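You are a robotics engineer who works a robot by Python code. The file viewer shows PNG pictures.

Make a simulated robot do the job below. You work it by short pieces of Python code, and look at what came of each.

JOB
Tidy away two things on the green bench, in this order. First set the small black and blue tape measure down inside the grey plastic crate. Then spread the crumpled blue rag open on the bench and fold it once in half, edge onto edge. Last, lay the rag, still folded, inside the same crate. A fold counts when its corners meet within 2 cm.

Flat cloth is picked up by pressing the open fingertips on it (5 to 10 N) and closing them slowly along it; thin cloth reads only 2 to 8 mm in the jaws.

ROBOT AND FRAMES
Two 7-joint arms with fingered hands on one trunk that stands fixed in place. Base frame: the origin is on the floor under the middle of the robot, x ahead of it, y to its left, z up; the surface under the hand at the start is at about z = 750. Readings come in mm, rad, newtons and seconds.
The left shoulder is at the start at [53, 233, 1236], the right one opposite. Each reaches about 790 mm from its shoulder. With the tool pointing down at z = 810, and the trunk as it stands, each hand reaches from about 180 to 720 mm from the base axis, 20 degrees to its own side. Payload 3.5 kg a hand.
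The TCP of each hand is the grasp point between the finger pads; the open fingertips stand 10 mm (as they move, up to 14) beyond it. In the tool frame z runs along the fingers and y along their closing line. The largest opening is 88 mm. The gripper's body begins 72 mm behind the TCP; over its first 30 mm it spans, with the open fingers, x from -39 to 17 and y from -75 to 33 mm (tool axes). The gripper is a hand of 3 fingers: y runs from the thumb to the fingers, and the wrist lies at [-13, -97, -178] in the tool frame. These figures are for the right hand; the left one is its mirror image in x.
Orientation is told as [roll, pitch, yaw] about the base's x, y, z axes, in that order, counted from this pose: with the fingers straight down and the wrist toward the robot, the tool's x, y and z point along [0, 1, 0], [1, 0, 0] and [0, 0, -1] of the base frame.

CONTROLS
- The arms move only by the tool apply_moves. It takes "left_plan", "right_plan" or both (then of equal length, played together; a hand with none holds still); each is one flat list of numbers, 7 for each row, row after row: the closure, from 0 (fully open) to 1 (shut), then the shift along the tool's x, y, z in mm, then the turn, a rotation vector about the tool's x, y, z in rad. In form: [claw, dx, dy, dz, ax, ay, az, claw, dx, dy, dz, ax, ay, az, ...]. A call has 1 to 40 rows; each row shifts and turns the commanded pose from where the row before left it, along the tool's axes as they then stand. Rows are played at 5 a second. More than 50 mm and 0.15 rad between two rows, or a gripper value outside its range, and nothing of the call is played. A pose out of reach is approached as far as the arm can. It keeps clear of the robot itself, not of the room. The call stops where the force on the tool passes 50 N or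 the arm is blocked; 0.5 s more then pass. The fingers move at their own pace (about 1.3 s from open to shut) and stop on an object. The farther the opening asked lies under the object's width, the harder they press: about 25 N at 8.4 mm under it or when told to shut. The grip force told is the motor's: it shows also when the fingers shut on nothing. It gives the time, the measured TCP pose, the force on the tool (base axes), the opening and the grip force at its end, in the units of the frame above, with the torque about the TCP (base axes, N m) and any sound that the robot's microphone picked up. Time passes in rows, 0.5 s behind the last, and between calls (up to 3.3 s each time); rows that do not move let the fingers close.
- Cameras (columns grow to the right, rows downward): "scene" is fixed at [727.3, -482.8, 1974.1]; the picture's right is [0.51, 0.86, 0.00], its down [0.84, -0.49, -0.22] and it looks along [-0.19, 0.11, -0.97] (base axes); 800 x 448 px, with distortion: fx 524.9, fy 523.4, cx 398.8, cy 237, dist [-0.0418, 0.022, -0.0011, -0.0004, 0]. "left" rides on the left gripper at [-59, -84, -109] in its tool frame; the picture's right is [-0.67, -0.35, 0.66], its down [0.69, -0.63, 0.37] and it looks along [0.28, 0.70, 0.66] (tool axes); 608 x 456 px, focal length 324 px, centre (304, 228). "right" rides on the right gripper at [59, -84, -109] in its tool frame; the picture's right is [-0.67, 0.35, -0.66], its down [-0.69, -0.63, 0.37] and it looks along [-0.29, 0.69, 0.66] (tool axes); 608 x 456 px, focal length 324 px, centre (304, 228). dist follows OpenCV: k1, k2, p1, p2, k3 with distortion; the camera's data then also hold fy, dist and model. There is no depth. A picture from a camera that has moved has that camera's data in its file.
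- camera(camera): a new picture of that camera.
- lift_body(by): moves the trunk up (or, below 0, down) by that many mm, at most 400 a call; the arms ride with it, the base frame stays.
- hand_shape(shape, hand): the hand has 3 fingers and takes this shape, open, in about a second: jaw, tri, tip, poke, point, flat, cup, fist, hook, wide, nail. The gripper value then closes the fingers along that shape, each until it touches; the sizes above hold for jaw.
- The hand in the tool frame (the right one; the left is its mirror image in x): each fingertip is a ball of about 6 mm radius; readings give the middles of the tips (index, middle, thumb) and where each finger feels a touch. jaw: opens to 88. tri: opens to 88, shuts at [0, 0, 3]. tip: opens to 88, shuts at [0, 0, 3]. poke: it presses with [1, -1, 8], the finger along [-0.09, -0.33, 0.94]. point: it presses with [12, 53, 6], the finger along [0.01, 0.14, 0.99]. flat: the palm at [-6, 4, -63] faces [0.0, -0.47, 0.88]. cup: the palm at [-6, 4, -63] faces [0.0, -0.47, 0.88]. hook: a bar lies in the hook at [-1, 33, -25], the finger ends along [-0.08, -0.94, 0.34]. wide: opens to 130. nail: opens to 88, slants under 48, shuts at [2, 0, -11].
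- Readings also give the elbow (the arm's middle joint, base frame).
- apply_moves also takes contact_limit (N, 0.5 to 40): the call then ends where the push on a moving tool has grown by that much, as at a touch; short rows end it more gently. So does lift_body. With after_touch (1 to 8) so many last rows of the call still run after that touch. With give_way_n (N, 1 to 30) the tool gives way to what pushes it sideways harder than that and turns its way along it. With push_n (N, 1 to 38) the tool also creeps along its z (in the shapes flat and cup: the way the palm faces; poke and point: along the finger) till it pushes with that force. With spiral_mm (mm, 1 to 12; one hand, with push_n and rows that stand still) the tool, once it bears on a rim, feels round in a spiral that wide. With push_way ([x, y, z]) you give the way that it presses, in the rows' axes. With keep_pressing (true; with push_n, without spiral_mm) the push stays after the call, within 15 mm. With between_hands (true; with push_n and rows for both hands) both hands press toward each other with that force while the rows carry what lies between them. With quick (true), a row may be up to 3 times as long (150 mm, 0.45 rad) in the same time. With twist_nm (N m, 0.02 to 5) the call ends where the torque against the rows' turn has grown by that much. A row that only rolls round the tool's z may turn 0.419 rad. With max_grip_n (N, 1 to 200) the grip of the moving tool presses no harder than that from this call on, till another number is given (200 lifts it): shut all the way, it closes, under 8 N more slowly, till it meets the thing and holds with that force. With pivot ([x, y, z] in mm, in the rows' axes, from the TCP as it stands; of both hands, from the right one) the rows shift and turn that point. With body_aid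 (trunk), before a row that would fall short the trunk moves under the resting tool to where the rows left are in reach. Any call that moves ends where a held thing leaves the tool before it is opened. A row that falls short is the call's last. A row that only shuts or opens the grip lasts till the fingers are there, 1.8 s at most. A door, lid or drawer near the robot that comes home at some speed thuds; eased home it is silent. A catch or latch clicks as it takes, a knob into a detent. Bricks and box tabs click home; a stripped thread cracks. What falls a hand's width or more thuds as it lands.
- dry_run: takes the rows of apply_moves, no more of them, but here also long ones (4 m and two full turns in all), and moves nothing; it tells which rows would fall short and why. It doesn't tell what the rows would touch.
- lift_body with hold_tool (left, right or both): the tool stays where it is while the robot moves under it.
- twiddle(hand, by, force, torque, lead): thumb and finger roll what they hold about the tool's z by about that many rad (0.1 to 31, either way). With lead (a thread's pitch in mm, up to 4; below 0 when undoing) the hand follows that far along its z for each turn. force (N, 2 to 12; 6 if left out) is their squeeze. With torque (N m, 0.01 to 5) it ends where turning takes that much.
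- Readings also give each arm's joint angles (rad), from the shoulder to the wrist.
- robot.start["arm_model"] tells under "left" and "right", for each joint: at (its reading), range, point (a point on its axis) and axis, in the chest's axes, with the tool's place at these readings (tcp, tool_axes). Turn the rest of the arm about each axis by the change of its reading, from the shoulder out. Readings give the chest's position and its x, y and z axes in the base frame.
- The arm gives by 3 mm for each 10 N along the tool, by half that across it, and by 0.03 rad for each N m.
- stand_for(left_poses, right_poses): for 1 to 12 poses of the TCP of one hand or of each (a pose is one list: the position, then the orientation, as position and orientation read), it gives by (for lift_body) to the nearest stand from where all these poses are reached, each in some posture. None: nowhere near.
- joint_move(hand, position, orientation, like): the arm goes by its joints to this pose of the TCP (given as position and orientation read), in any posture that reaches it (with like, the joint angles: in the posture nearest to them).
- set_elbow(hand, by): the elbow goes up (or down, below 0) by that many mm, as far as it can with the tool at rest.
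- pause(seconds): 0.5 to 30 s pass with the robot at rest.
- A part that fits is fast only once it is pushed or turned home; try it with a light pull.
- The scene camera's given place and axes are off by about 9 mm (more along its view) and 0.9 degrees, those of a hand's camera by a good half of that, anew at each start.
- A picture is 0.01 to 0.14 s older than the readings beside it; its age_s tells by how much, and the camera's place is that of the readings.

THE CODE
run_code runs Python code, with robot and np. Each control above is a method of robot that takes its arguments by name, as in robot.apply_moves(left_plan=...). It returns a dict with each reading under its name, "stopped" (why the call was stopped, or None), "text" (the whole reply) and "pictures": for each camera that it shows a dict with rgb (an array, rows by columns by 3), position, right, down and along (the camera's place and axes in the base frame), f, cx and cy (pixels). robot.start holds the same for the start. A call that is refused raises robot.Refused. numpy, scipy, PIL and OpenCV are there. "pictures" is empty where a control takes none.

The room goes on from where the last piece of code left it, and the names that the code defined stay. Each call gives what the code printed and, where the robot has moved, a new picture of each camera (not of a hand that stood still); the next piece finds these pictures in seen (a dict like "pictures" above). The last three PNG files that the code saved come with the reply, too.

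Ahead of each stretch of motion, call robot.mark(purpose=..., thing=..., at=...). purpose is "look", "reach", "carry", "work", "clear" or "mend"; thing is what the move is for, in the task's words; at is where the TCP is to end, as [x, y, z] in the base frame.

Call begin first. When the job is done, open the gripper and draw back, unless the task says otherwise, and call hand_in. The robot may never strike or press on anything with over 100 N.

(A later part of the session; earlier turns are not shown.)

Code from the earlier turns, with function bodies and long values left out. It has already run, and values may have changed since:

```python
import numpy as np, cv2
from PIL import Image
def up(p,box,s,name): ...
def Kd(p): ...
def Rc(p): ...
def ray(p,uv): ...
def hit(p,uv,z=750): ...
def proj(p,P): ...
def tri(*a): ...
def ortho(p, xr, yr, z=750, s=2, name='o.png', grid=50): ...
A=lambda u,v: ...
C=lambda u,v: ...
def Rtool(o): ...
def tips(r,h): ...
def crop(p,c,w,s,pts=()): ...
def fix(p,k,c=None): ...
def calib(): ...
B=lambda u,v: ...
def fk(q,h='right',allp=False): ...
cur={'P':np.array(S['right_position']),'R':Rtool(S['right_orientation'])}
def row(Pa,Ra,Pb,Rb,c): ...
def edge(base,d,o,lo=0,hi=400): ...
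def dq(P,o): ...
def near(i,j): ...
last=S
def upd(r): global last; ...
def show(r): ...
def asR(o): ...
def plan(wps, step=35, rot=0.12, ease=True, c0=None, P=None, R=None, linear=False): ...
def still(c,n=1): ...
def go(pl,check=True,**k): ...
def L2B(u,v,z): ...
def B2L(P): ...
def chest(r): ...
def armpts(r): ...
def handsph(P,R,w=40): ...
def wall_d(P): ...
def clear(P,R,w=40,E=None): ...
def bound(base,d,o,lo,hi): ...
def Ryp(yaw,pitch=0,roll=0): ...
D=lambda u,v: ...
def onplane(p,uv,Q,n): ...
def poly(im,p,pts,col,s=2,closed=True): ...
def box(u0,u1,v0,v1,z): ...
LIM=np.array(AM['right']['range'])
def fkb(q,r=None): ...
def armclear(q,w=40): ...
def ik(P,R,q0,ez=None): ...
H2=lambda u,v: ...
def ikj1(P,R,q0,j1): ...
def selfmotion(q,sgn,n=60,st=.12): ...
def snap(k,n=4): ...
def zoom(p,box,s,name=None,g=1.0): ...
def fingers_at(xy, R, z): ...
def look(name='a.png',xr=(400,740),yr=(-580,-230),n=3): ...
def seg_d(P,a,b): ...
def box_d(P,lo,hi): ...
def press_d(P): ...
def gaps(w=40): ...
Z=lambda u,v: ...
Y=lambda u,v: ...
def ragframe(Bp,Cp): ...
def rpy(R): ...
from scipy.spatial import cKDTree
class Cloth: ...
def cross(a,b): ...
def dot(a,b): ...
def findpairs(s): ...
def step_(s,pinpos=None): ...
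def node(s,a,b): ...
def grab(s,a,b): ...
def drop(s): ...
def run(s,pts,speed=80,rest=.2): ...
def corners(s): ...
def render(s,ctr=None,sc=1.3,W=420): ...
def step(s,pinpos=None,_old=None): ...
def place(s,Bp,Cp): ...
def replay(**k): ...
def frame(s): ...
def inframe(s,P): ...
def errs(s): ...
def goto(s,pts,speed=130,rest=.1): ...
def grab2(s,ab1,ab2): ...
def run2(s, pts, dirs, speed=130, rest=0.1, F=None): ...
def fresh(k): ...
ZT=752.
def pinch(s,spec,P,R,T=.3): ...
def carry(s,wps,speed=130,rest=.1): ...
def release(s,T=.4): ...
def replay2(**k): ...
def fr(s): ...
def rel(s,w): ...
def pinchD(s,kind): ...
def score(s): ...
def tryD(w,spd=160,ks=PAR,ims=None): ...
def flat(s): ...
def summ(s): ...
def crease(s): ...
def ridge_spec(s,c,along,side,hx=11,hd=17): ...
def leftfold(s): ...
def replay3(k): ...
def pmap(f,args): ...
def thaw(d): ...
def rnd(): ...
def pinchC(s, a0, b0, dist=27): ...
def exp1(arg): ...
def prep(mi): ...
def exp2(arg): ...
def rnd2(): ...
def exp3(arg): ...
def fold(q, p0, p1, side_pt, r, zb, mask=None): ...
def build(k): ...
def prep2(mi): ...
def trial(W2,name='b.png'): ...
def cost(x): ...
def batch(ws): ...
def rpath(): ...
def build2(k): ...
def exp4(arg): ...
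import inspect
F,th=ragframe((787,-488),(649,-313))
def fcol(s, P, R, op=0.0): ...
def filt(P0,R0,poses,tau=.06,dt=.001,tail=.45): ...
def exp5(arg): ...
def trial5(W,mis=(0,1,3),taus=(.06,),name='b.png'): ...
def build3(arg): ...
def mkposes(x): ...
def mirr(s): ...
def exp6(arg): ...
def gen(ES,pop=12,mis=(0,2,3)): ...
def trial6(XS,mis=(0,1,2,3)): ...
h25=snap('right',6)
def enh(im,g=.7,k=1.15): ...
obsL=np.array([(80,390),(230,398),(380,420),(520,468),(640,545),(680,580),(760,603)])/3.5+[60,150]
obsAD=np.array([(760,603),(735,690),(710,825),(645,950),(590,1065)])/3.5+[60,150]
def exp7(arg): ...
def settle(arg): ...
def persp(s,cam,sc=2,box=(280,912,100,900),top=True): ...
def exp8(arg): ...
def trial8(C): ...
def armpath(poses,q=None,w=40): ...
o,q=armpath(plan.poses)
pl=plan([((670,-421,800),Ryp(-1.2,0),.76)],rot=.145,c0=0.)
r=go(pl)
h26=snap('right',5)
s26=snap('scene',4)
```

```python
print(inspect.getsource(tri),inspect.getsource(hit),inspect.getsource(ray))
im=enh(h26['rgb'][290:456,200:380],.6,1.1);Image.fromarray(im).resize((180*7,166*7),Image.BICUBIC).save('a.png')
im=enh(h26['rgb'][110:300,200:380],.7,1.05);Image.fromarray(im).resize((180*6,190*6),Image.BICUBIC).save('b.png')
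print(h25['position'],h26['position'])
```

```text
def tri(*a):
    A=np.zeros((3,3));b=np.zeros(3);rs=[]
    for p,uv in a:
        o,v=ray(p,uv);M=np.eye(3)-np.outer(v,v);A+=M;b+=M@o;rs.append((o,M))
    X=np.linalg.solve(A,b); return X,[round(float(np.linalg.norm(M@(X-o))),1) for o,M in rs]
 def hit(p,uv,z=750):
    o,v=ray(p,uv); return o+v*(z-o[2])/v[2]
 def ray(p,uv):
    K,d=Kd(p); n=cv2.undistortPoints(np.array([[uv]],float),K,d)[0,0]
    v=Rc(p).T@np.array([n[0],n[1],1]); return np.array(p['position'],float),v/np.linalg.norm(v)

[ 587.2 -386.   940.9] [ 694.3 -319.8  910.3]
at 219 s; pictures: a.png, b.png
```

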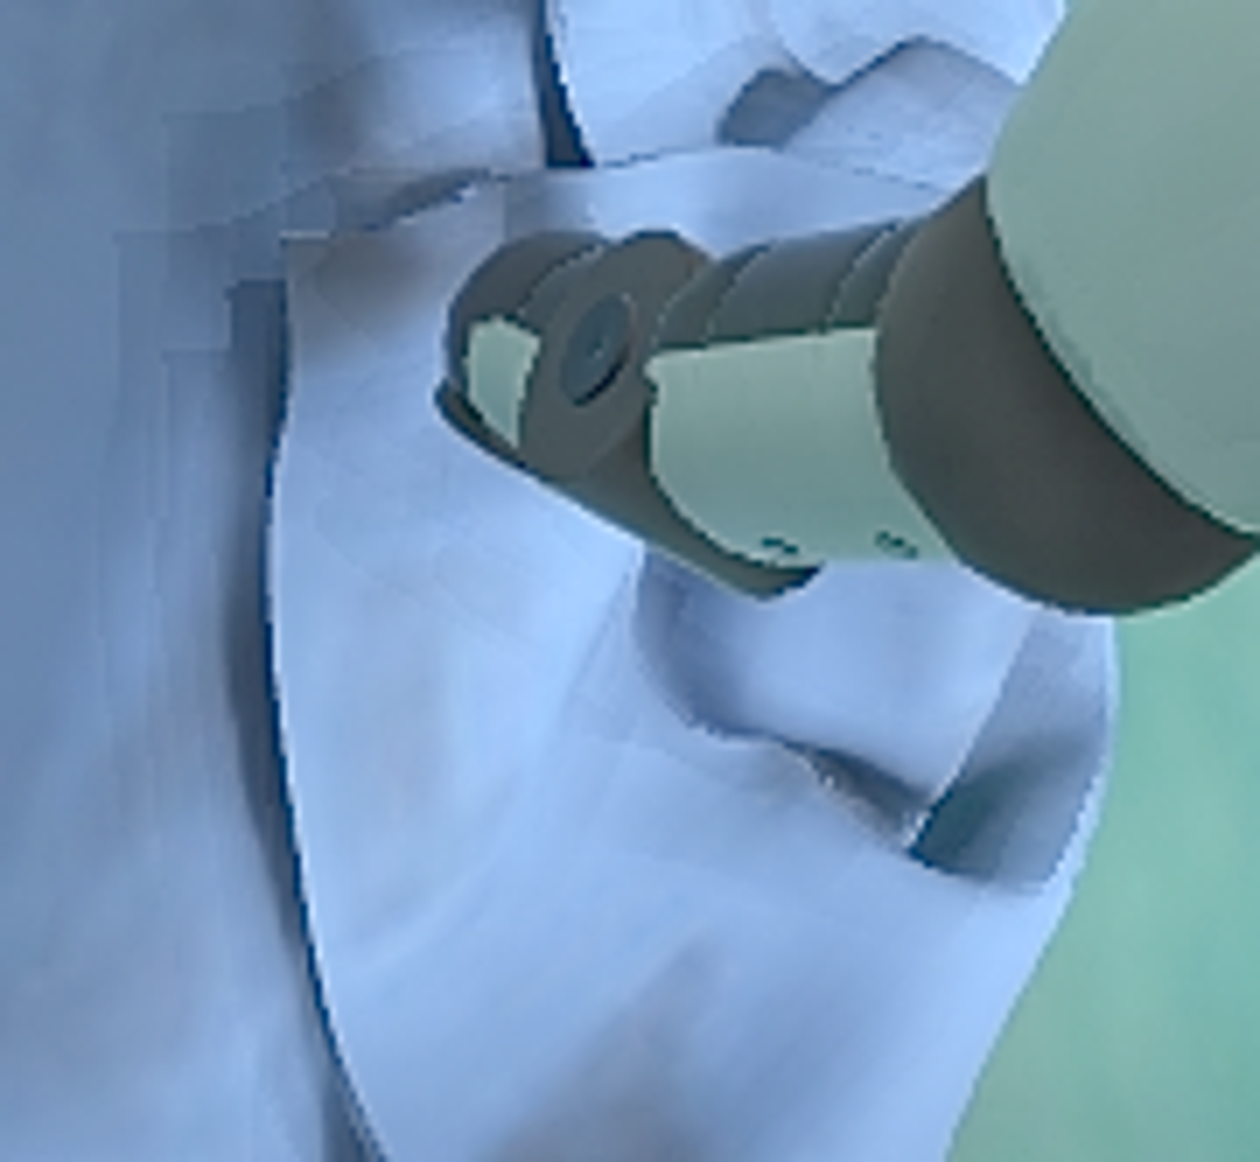

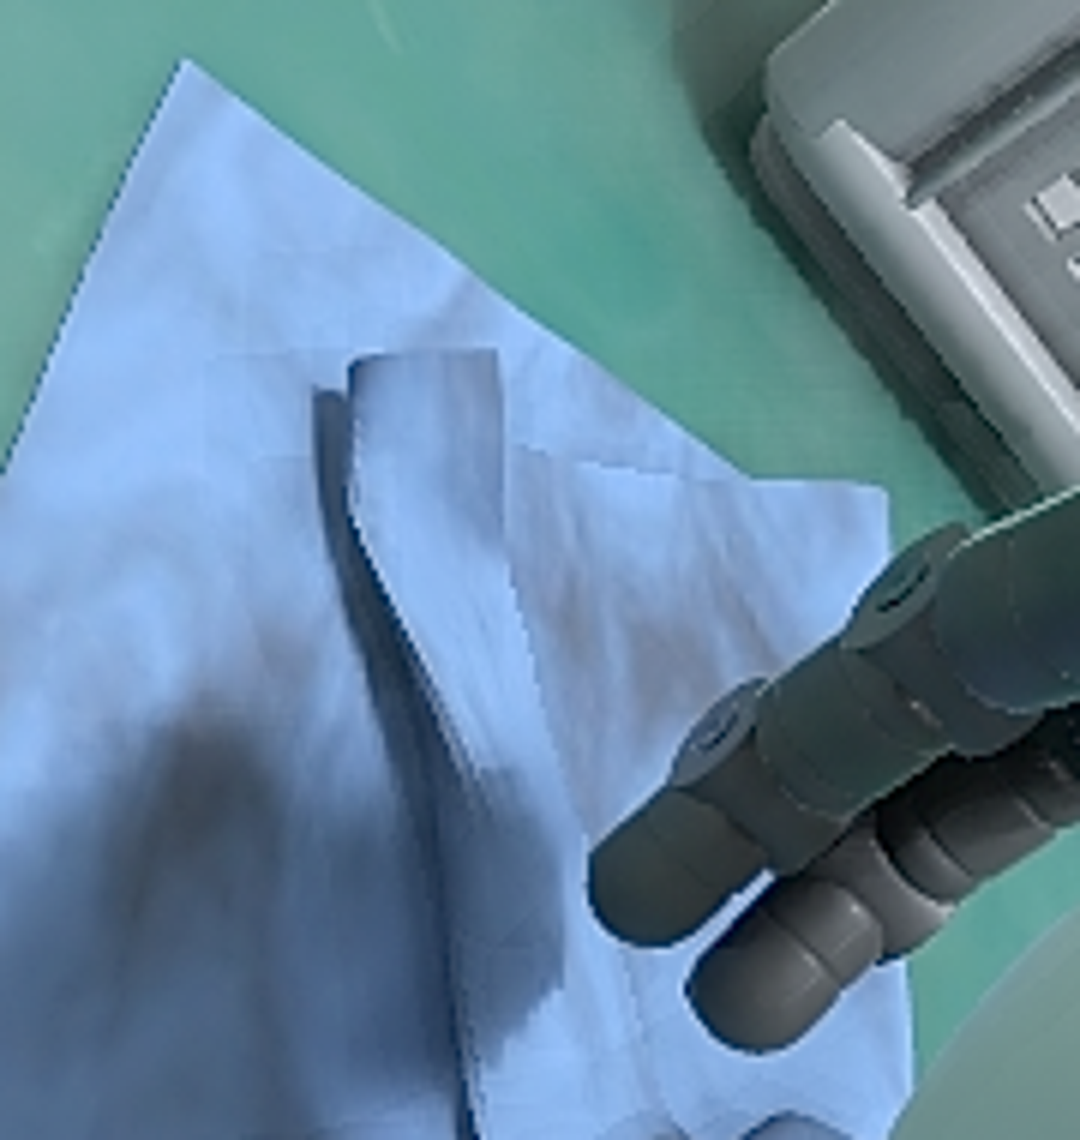

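```python
A7=lambda p:np.array(p)/7+[199.5,289.5];B6=lambda p:np.array(p)/6+[199.5,109.5];C35=lambda p:np.array(p)/3.5+[59.5,149.5]
print('B',tri((h26,B6((185,60))),(h25,C35((1217,1010)))))
print('D',tri((h26,A7((285,240))),(h25,C35((760,603)))))
print('cone apex',tri((h26,A7((915,850))),(h25,C35((262,812)))))
def curvetri(p1,pts,p2,curve):
    c=np.array(curve);cc=np.vstack([c[i]+(c[i+1]-c[i])*np.linspace(0,1,60)[:,None] for i in range(len(c)-1)]);out=[]
    for uv in pts:
        zs=np.arange(745,800,.25);X=np.array([hit(p1,uv,z) for z in zs]);pr=np.array(proj(p2,X)).reshape(-1,2)
        d=cKDTree(cc).query(pr)[0];k=d.argmin();out.append((X[k].round(1).tolist(),round(d[k],1)))
    return out
for x in curvetri(h26,A7([(288,400),(272,500),(272,600),(275,700),(285,800),(300,900),(330,1030),(385,1160)]),h25,obsL-.5): print('left',x)
for x in curvetri(h26,A7([(380,235),(480,185),(600,168),(740,150),(940,188)]),h25,obsAD-.5): print('AD',x)
print('far edge',[hit(h26,np.array(p)/2.5,752).round(1).tolist() for p in [(577,300),(400,690),(197,1135)]],[hit(h25,C35(p),752).round(1).tolist() for p in [(675,72),(1217,1010),(80,385)]])
for nm,p in (('A tip',(498,350)),('hinge',(352,365))):
    print(nm,[hit(h26,B6(p),z).round().tolist() for z in (755,760,765,770,775,780)])
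ortho(h26,(600,800),(-540,-340),z=755,s=5,name='a.png');Image.fromarray(enh(Image.open('a.png'))).save('a.png')
```

```text
B (array([ 782.8, -483.1,  756.5]), [1.2, 1.2])
D (array([ 668.1, -402.8,  769.5]), [1.4, 1.4])
cone apex (array([ 599.3, -428.5,  764.3]), [0.6, 0.6])
left ([659.5, -399.8, 766.8], np.float64(0.2))
left ([653.9, -397.4, 762.5], np.float64(0.1))
left ([648.8, -393.6, 762.8], np.float64(0.0))
left ([643.5, -390.6, 762.2], np.float64(0.1))
left ([638.2, -387.8, 762.2], np.float64(0.2))
left ([633.0, -385.0, 763.0], np.float64(0.2))
left ([626.0, -382.2, 763.8], np.float64(0.2))
left ([618.6, -380.2, 765.8], np.float64(0.2))
AD ([664.9, -410.9, 769.2], np.float64(0.1))
AD ([663.1, -420.3, 769.5], np.float64(0.2))
AD ([659.5, -426.4, 775.0], np.float64(0.2))
AD ([654.7, -435.1, 779.8], np.float64(0.1))
AD ([645.3, -440.9, 790.5], np.float64(0.1))
far edge [[786.1, -489.5, 752.0], [708.4, -390.1, 752.0], [664.3, -333.6, 752.0]] [[651.1, -309.5, 752.0], [785.9, -484.4, 752.0], [570.0, -374.8, 752.0]]
A tip [[740.0, -509.0, 755.0], [739.0, -503.0, 760.0], [737.0, -497.0, 765.0], [736.0, -491.0, 770.0], [734.0, -485.0, 775.0], [733.0, -479.0, 780.0]]
hinge [[744.0, -485.0, 755.0], [742.0, -479.0, 760.0], [741.0, -474.0, 765.0], [739.0, -469.0, 770.0], [738.0, -463.0, 775.0], [736.0, -458.0, 780.0]]
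at 219 s; pictures: a.png
```

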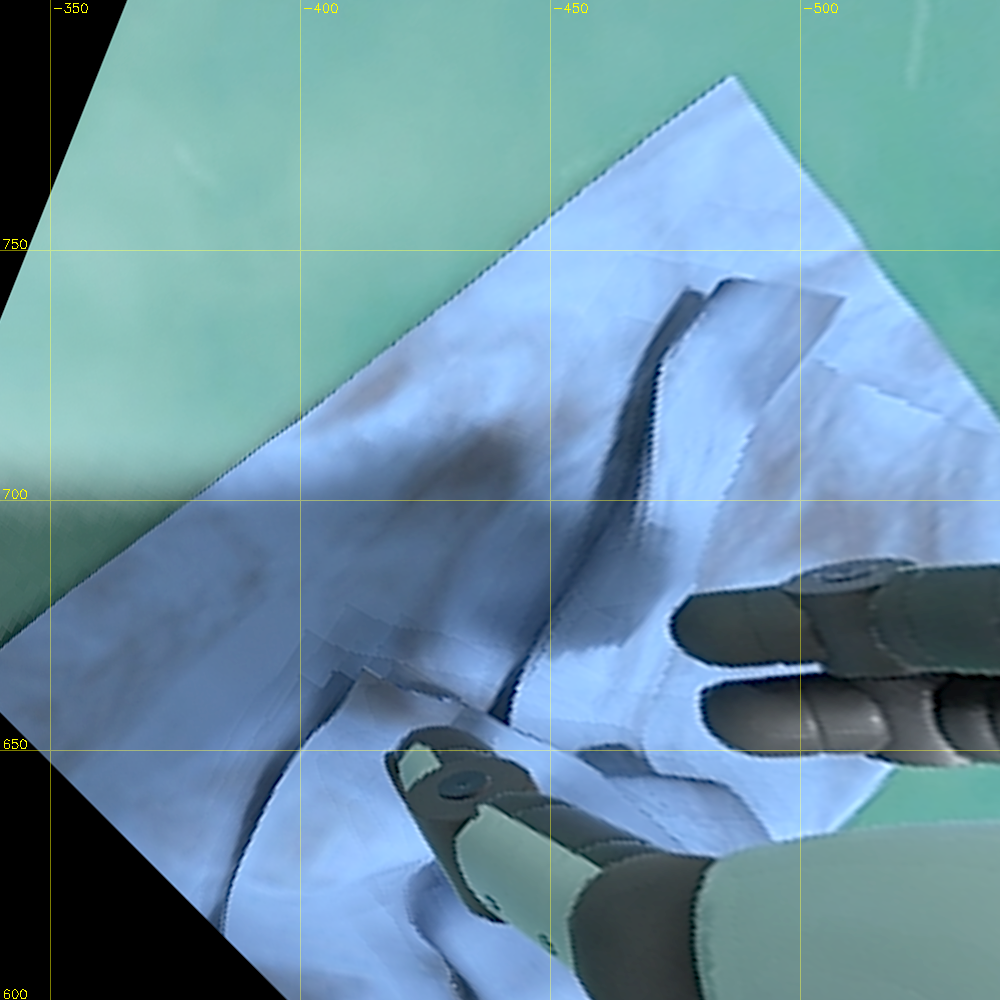

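```python
TH=np.array([.2,-23.3,3.1])
def bythumb(ball,R,loc=TH): return np.array(ball,float)-R@loc
Rg=Ryp(-.44,-.09);Pg=bythumb((638.5,-404.9,770),Rg);print(Pg,Pg+Rg@[5.4,22,5.3],Pg+Rg@[-9.6,22.1,4.6])
robot.mark(purpose='reach',thing='blue rag',at=[float(x) for x in Pg])
pl=plan([(Pg+[2,-1,17],Ryp(-.6,-.07),.76),(Pg,Rg,.76)],step=20,rot=.14);print(gaps(35))
r=go(pl);print(r['right_fingertips'],tips(r,'right'))
h27=snap('right',5)
Image.fromarray(enh(h27['rgb'][130:456,130:500],.65,1.1)).resize((370*4,326*4),Image.BICUBIC).save('b.png')
ortho(h27,(600,720),(-470,-350),z=760,s=8,name='a.png',grid=10);Image.fromarray(enh(Image.open('a.png'))).save('a.png')
```

```text
[ 659.2 -414.8  775.2] [ 681.7 -419.5  771.9] [ 675.4 -433.1  772.6]
[70, 67, 66, 69, 74, 77, 80]
t 220.4 stopped None P [658.2, -415.2, 776.1] o [-0.007, -0.084, -0.443] F [-0.6, 0.2, -0.1] w 29.8 g 0.0 elbow [293.3, -507.3, 942.7]
   right joints allow a turn about the tool's z of: [1.047, -2.269]
[[5.5, 20.6, 3.7], [-9.3, 21.0, 3.0], [0.2, -21.5, 3.1]] [[ 679.4 -419.2  774.1]
 [ 673.3 -432.7  774.9]
 [ 639.2 -406.   771.2]]
at 220 s; pictures: scene, right, b.png, a.png
```

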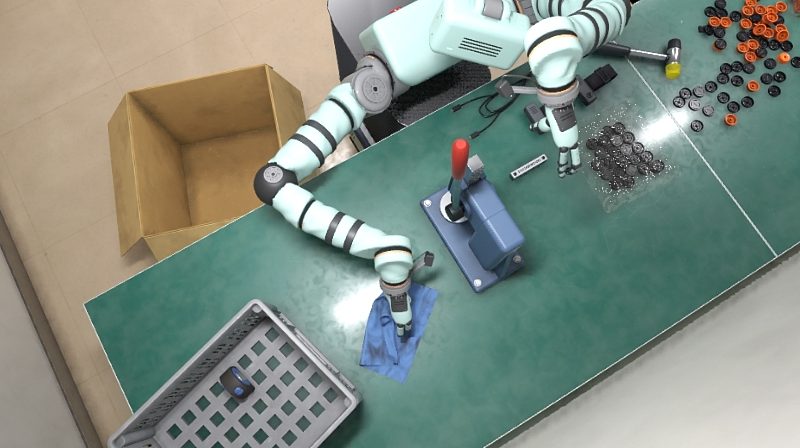

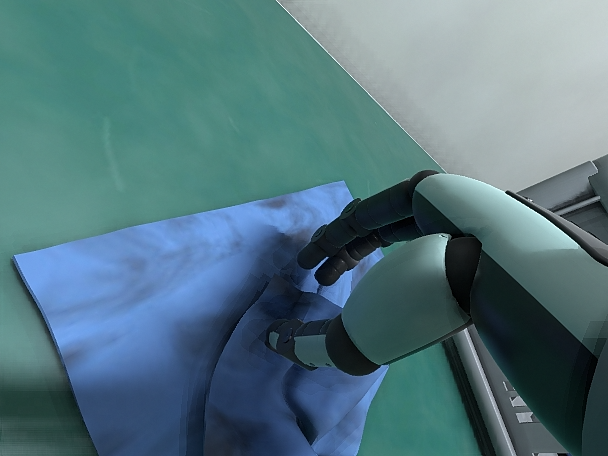

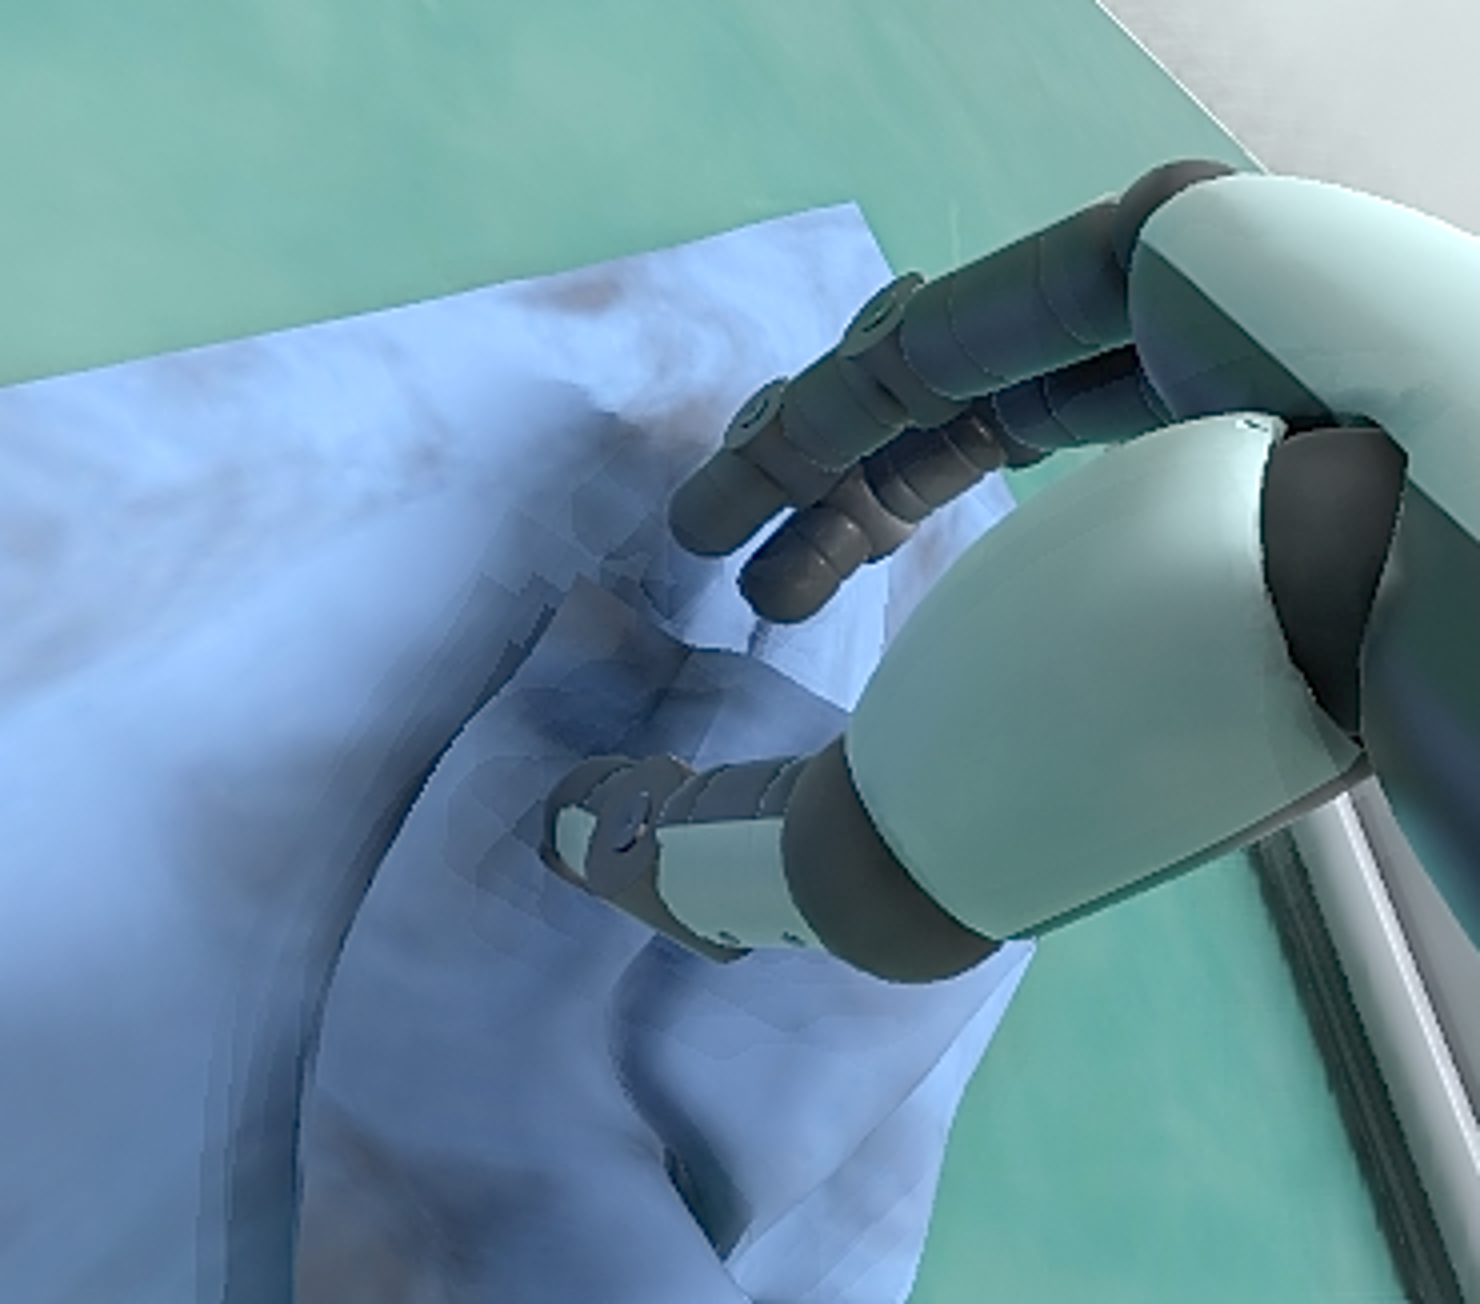

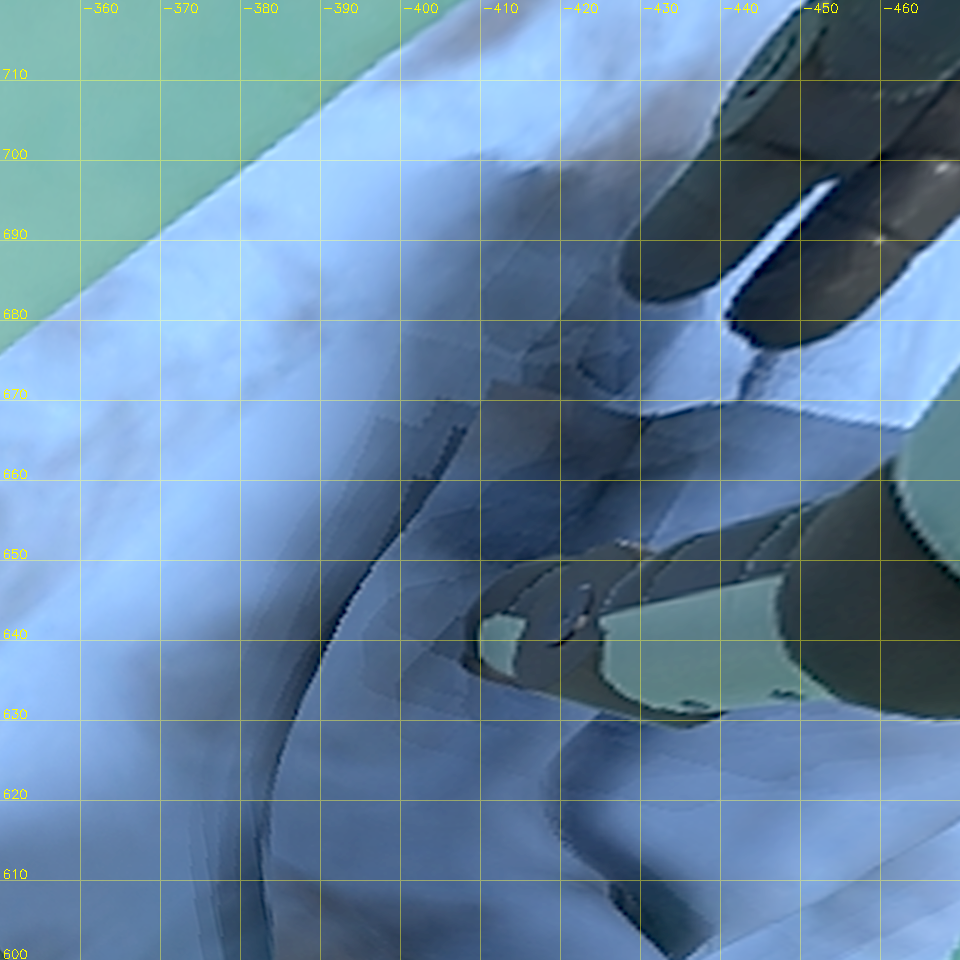

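```python
Rg=Ryp(-.44,-.07);Pg=cur['P']+[1,0.5,-16]
pl=plan([(cur['P']+[1,.5,-8],Rg,.76),(Pg,Rg,.76)],step=2.2,ease=False,linear=True)
r=go(pl,contact_limit=1.8);print(r['right_fingertips'],tips(r,'right'),r['right_moment'])
h28=snap('right',4)
Image.fromarray(enh(h28['rgb'][180:420,200:440],.6,1.15)).resize((1200,1200),Image.BICUBIC).save('b.png')
```

```text
t 222.5 stopped stopped in row 8 (right hand): the force on the tool changed by as much as was asked; the commanded pose now lies on the row's line, as far along as the tool got P [660.0, -414.0, 762.5] o [0.001, -0.072, -0.446] F [-0.8, 0.2, 1.2] w 29.8 g 0.1 elbow [294.8, -507.6, 940.1]
   right joints allow a turn about the tool's z of: [1.047, -2.269]
   stopped in row 8 (right hand): the force on the tool changed by as much as was asked; the commanded pose now lies on the row's line, as far along as the tool got
[[5.5, 20.6, 3.7], [-9.3, 21.0, 3.0], [0.0, -22.3, 1.8]] [[ 681.2 -418.   760.3]
 [ 675.1 -431.5  761. ]
 [ 640.1 -404.5  759.1]] [0.0, 0.0, 0.01]
at 223 s; pictures: scene, right, b.png
```

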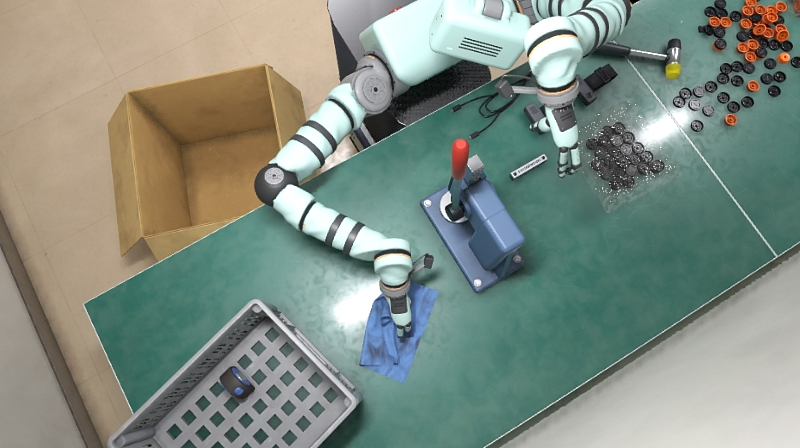

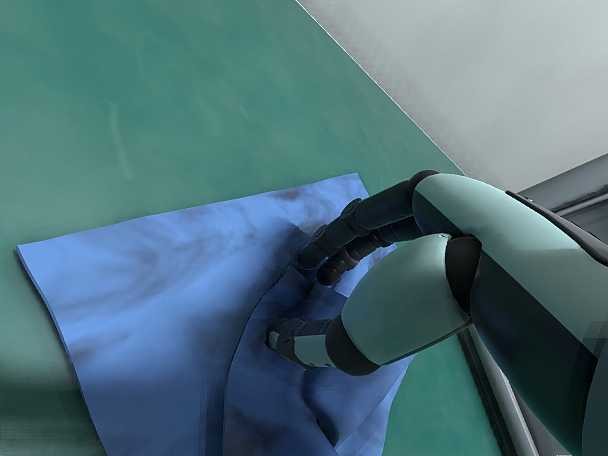

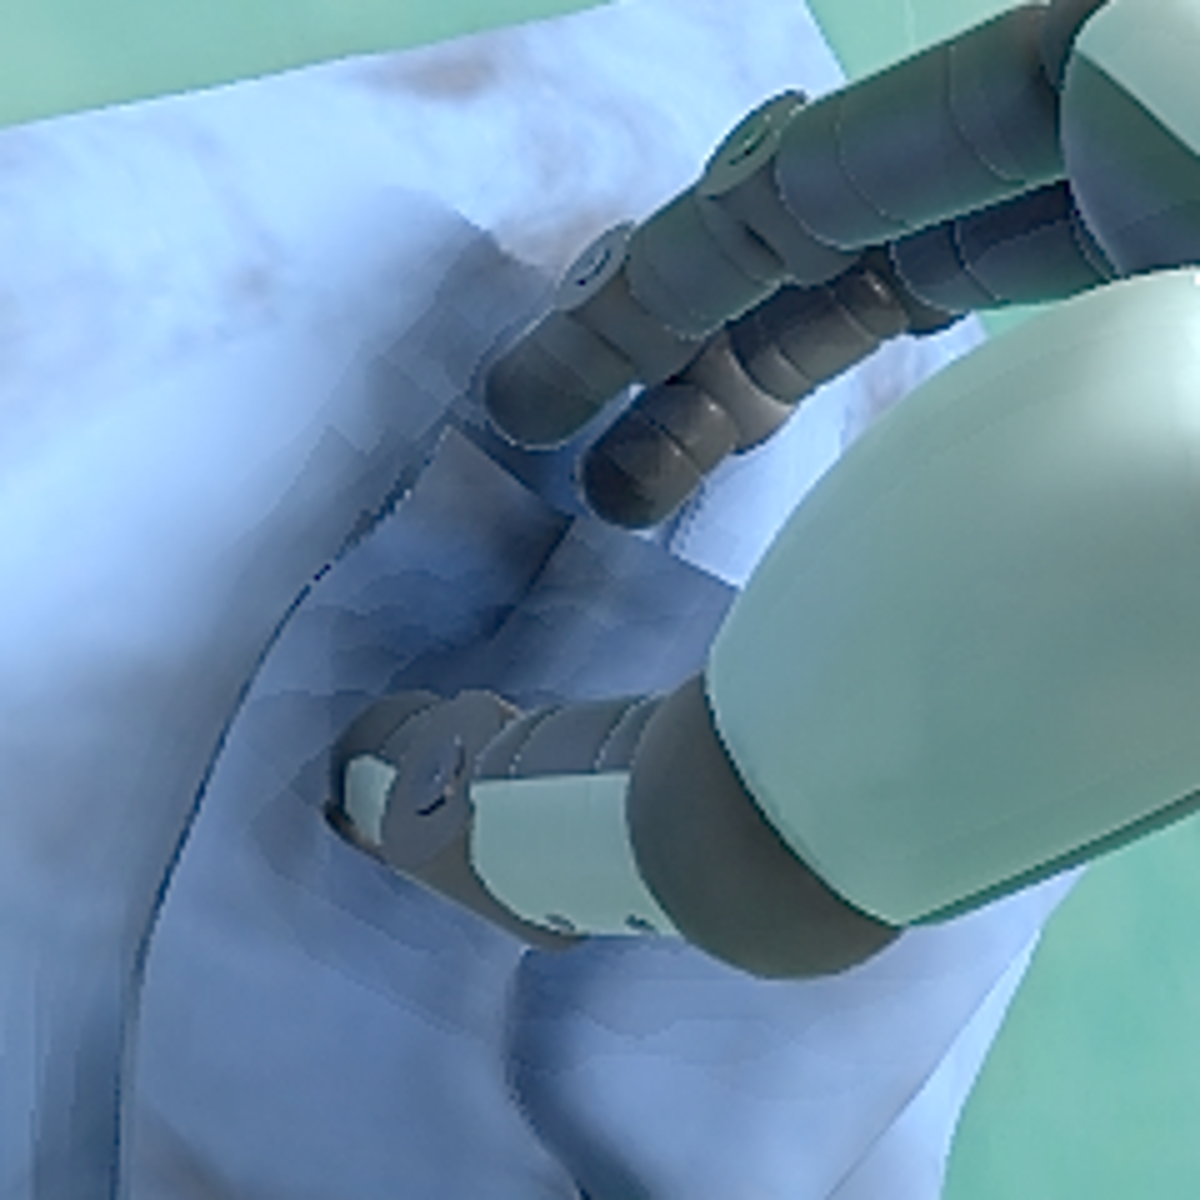

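```python
E5=lambda p:np.array(p)/5+[199.5,179.5];E4=lambda p:np.array(p)/4+[129.5,129.5]
for nm,a,b in (('D',(450,425),(583,575)),('kink',(572,515),(690,648)),('left',(410,492),(530,660))):
    print(nm,[(hit(h28,E5(a),z)[:2].round(1).tolist(),hit(h27,E4(b),z)[:2].round(1).tolist(),z) for z in (758,762,766,770)])
print(tri((h27,E4((583,575))),(h26,A7((285,240))),(h25,C35((760,603)))))
print([np.round(proj(h28,p),1) for p in tips(last,'right')],E5((535,395)),E5((635,478)))
```

```text
D [([676.2, -413.4], [673.8, -414.0], 758), ([673.6, -410.1], [671.3, -410.8], 762), ([670.9, -406.7], [668.8, -407.6], 766), ([668.2, -403.3], [666.4, -404.4], 770)]
kink [([671.4, -430.0], [668.9, -433.0], 758), ([668.9, -426.0], [666.6, -429.1], 762), ([666.4, -422.0], [664.3, -425.3], 766), ([663.9, -418.0], [662.0, -421.5], 770)]
left [([667.6, -408.6], [660.0, -406.3], 758), ([665.2, -405.4], [658.0, -403.4], 762), ([662.9, -402.2], [656.0, -400.5], 766), ([660.5, -399.0], [654.0, -397.5], 770)]
(array([ 667.5, -403.4,  769.7]), [1.6, 1.5, 1.8])
[array([[299.5, 256.9]]), array([[319.9, 274.9]]), array([[273.9, 335.5]])] [306.5 258.5] [326.5 275.1]
at 223 s; pictures: none, as the robot has not moved
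```

```python
ball=tips(last,'right')[2].copy()
def closerows(cs,ps,lifts,yaw=-.446):
    rows_=[];Pa,Ra=cur['P'],cur['R']
    for c,p,l in zip(cs,ps,lifts):
        Rb=Ryp(yaw,p);Pb=bythumb(ball+[0,0,l],Rb,np.array([0,-(6.7+65*(1-c)),1.9]));rows_+=row(Pa,Ra,Pb,Rb,c);Pa,Ra=Pb,Rb
    return [float(x) for x in rows_]
r=go(closerows([.79,.82,.85,.88],[-.075,-.085,-.095,-.11],[0,0,0,0]));print(r['right_fingertips'],tips(r,'right'))
h29=snap('right',4)
Image.fromarray(enh(h29['rgb'][180:420,200:440],.6,1.15)).resize((1200,1200),Image.BICUBIC).save('b.png')
```

```text
t 223.8 stopped None P [653.1, -409.6, 764.1] o [0.0, -0.107, -0.439] F [0.0, -0.2, -0.1] w 17.5 g 12.4 elbow [288.0, -510.4, 937.7]
   right joints allow a turn about the tool's z of: [1.047, -2.269]
[[5.1, 8.1, 1.6], [-9.4, 13.5, 1.8], [1.2, -6.7, -0.5]] [[ 662.7 -408.5  763.4]
 [ 661.4 -423.9  763.8]
 [ 647.5 -405.7  763.9]]
at 225 s; pictures: scene, right, b.png
```

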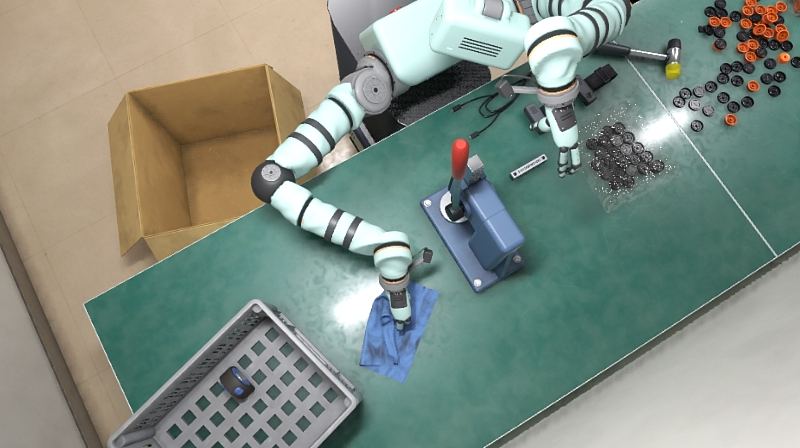

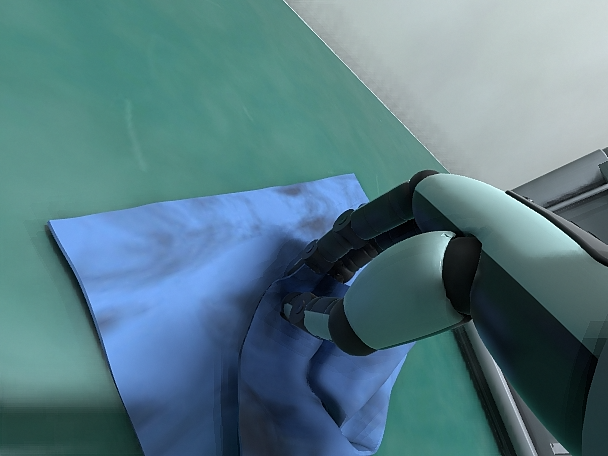

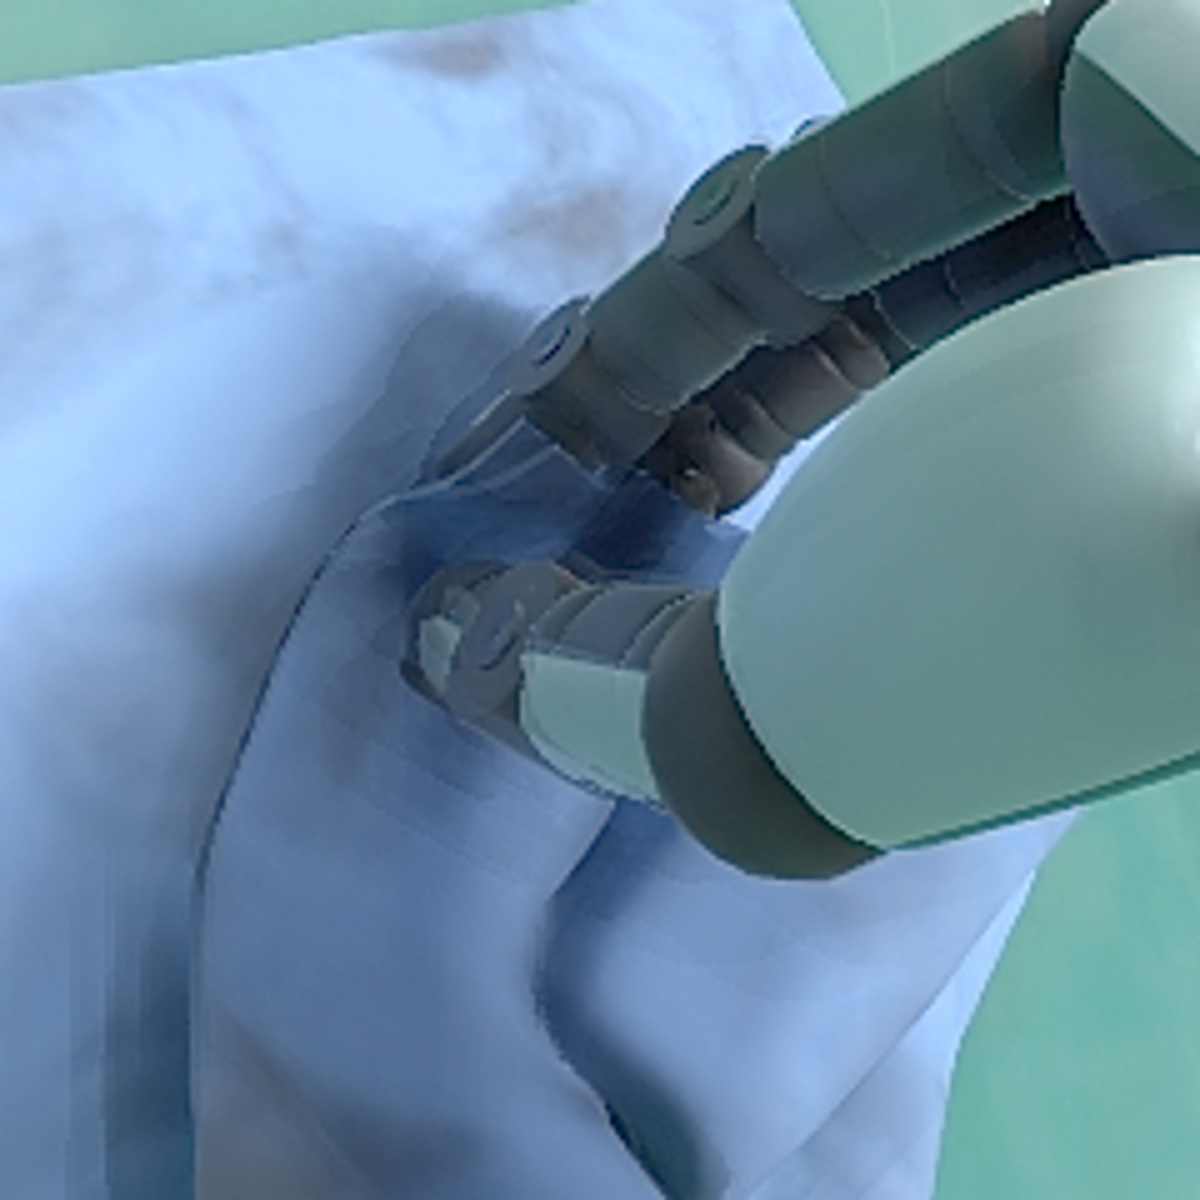

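```python
pl=[.94,0,0,0,0,0,0, 1.,0,0,0,0,0,0, 1.,0,0,0,0,0,0]
r=go([float(x) for x in pl],check=False);print(r['right_fingertips'],tips(r,'right'))
h30=snap('right',3)
Image.fromarray(enh(h30['rgb'][180:420,200:440],.6,1.15)).resize((1200,1200),Image.BICUBIC).save('b.png')
ortho(h30,(540,800),(-540,-280),z=755,s=4,name='a.png',grid=50);Image.fromarray(enh(Image.open('a.png'))).save('a.png')
```

```text
t 225.6 stopped None P [653.2, -409.6, 764.0] o [0.0, -0.107, -0.439] F [-0.8, 0.2, -0.5] w 6.1 g 13.7 elbow [288.0, -510.4, 937.7]
   right joints allow a turn about the tool's z of: [1.047, -2.269]
[[5.2, 5.4, 3.2], [-9.0, 6.1, -0.1], [0.5, -4.3, 0.0]] [[ 660.6 -407.3  761.4]
 [ 654.9 -420.3  764.8]
 [ 649.5 -407.3  763.5]]
at 227 s; pictures: scene, right, b.png, a.png
```

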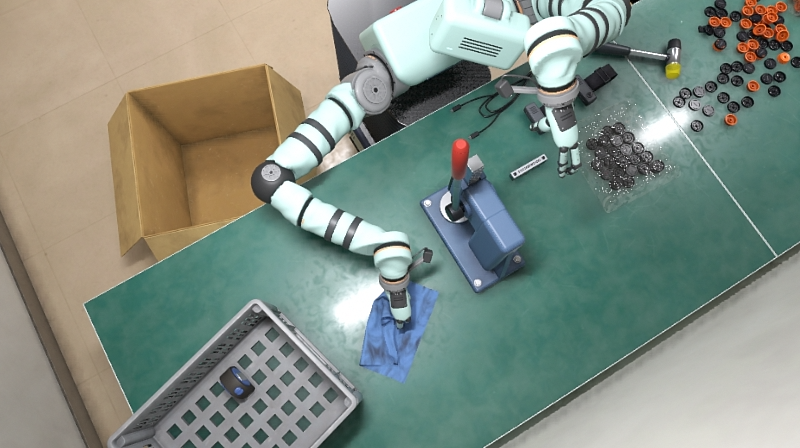

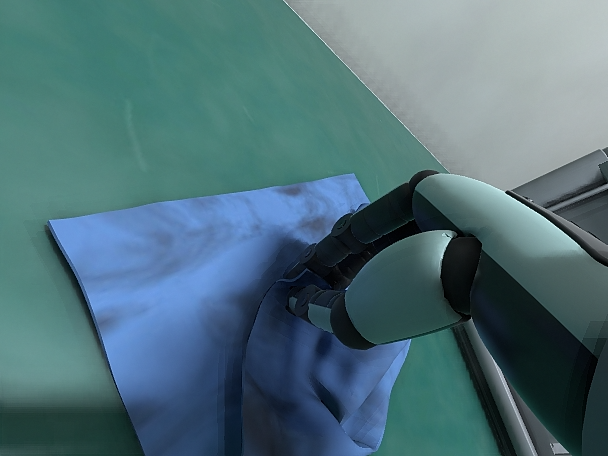

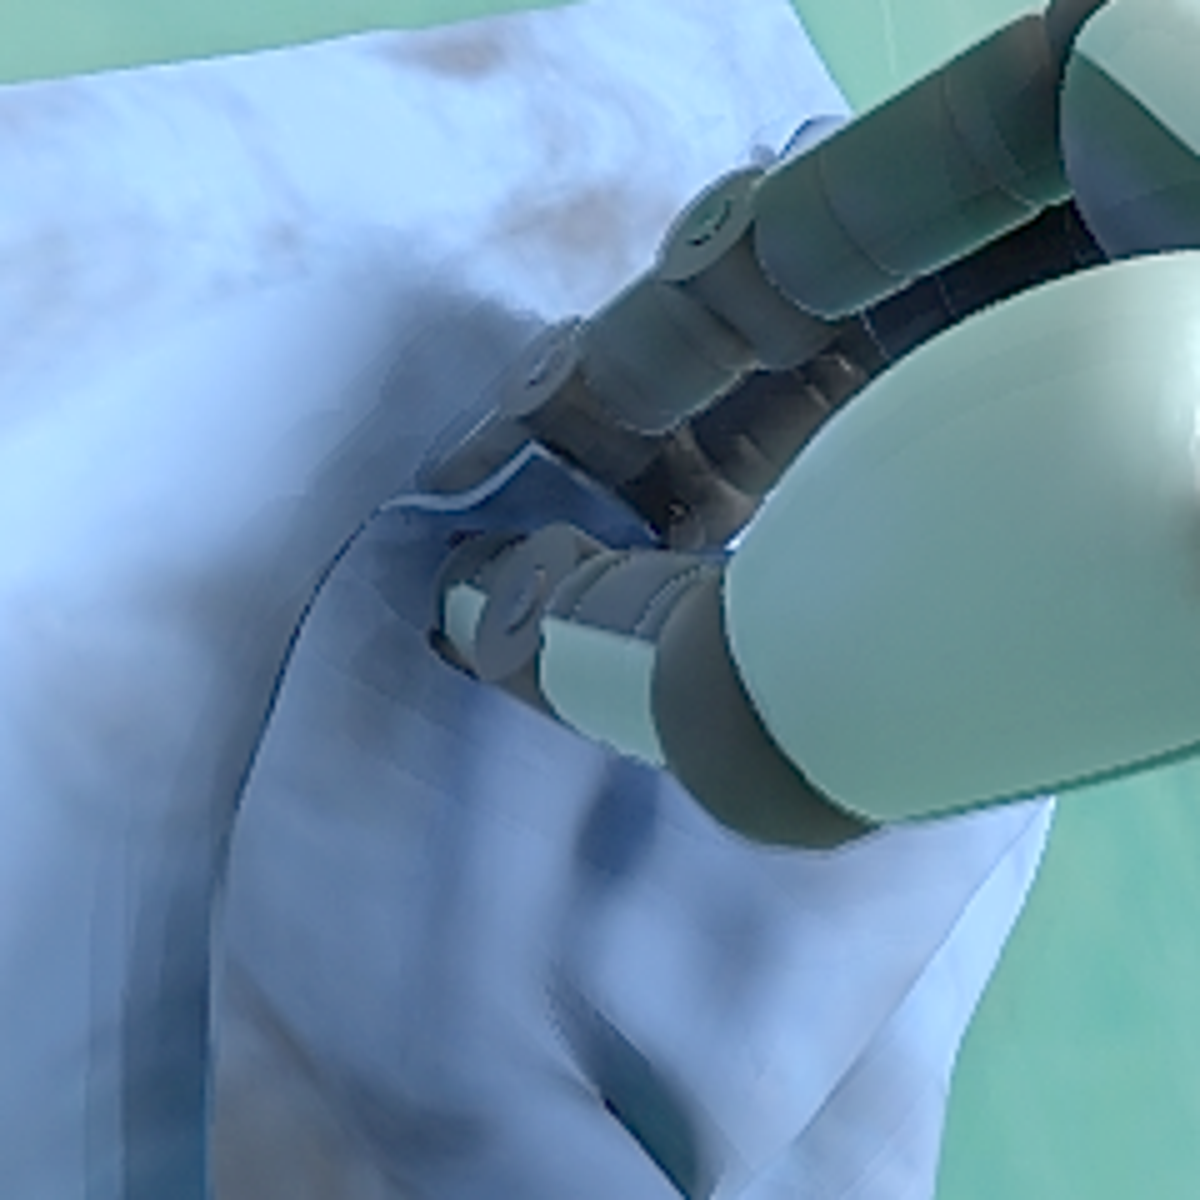

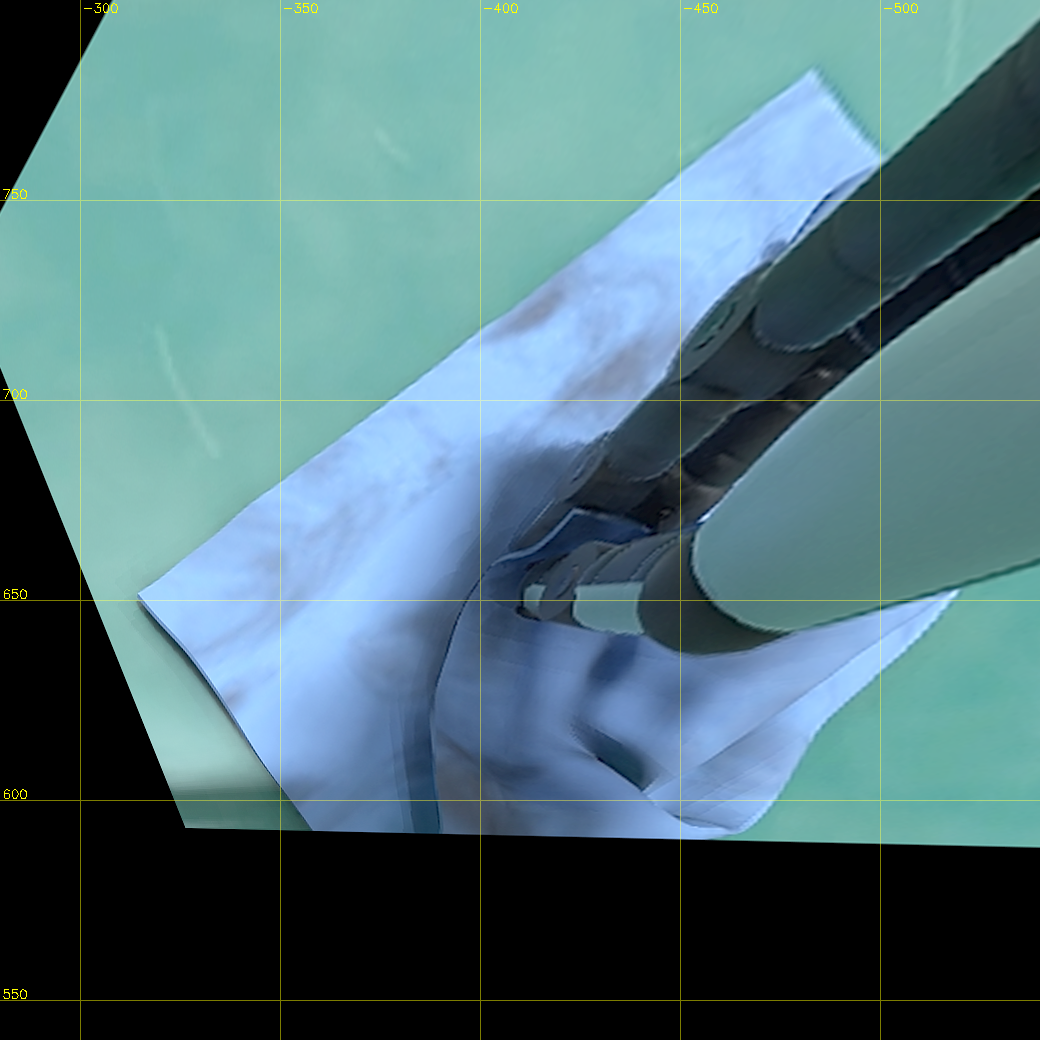

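```python
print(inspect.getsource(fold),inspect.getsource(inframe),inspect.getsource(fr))
def prep5(arg):
    k,z=arg;s=Cloth(dt=.001,**k);q=np.c_[s.uv,np.zeros(len(s.uv))]
    q,m=fold(q,(108,0),(142,224),(224,100),4,0)
    q,_=fold(q,(26,33),(132,210),(0,224),5,8,m)
    s.x=np.array([F(*p) for p in q])
    for i in range(250): step(s);s.v*=.98
    i=node(s,210,210);s.pin=([i],);s.loc=np.array([[0,0,0.]]);s.fac();s.R=Ryp(-.44,0);s.P=s.x[i]+[0,0,ZT]
    carry(s,[(F(150,160,815),s.R),(F(90,145,812),s.R),(F(52,142,785),s.R),(F(56,145,764),s.R)],170,.2)
    return (summ(s),crease(s),render(s,(680,-430),1.1,320),s)
K5=[{'N':17,'Lg':12,'mu':.3,'mc':.7,'shear':.03},{'N':17,'Lg':14,'mu':.3,'mc':.45,'shear':.06},{'N':17,'Lg':10.5,'mu':.28,'mc':.5,'shear':.03},{'N':20,'Lg':12,'mu':.3,'mc':.9,'shear':.04}]
o=pmap(prep5,[(k,0) for k in K5]);print([x[:2] for x in o]);M5=[thaw(x[3]) for x in o]
Image.fromarray(np.hstack([x[2] for x in o])).save('b.png');print(inframe(M5[0],cur['P']))
```

```text
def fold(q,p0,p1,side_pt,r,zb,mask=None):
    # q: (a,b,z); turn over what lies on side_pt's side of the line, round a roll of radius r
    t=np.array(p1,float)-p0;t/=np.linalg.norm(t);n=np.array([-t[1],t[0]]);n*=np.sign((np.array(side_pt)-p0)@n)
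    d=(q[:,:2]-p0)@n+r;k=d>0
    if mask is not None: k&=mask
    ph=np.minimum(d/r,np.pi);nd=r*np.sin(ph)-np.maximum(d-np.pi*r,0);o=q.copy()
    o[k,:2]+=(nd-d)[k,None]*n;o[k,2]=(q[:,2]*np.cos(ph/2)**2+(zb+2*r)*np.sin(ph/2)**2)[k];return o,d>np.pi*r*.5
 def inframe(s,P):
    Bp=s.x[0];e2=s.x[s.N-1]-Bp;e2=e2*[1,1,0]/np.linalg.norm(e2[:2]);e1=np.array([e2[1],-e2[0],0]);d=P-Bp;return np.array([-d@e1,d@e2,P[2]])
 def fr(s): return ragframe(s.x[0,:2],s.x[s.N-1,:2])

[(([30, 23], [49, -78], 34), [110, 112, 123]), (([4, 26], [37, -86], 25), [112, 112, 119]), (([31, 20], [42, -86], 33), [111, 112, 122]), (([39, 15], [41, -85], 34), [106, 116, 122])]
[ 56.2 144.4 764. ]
at 227 s; pictures: b.png
```

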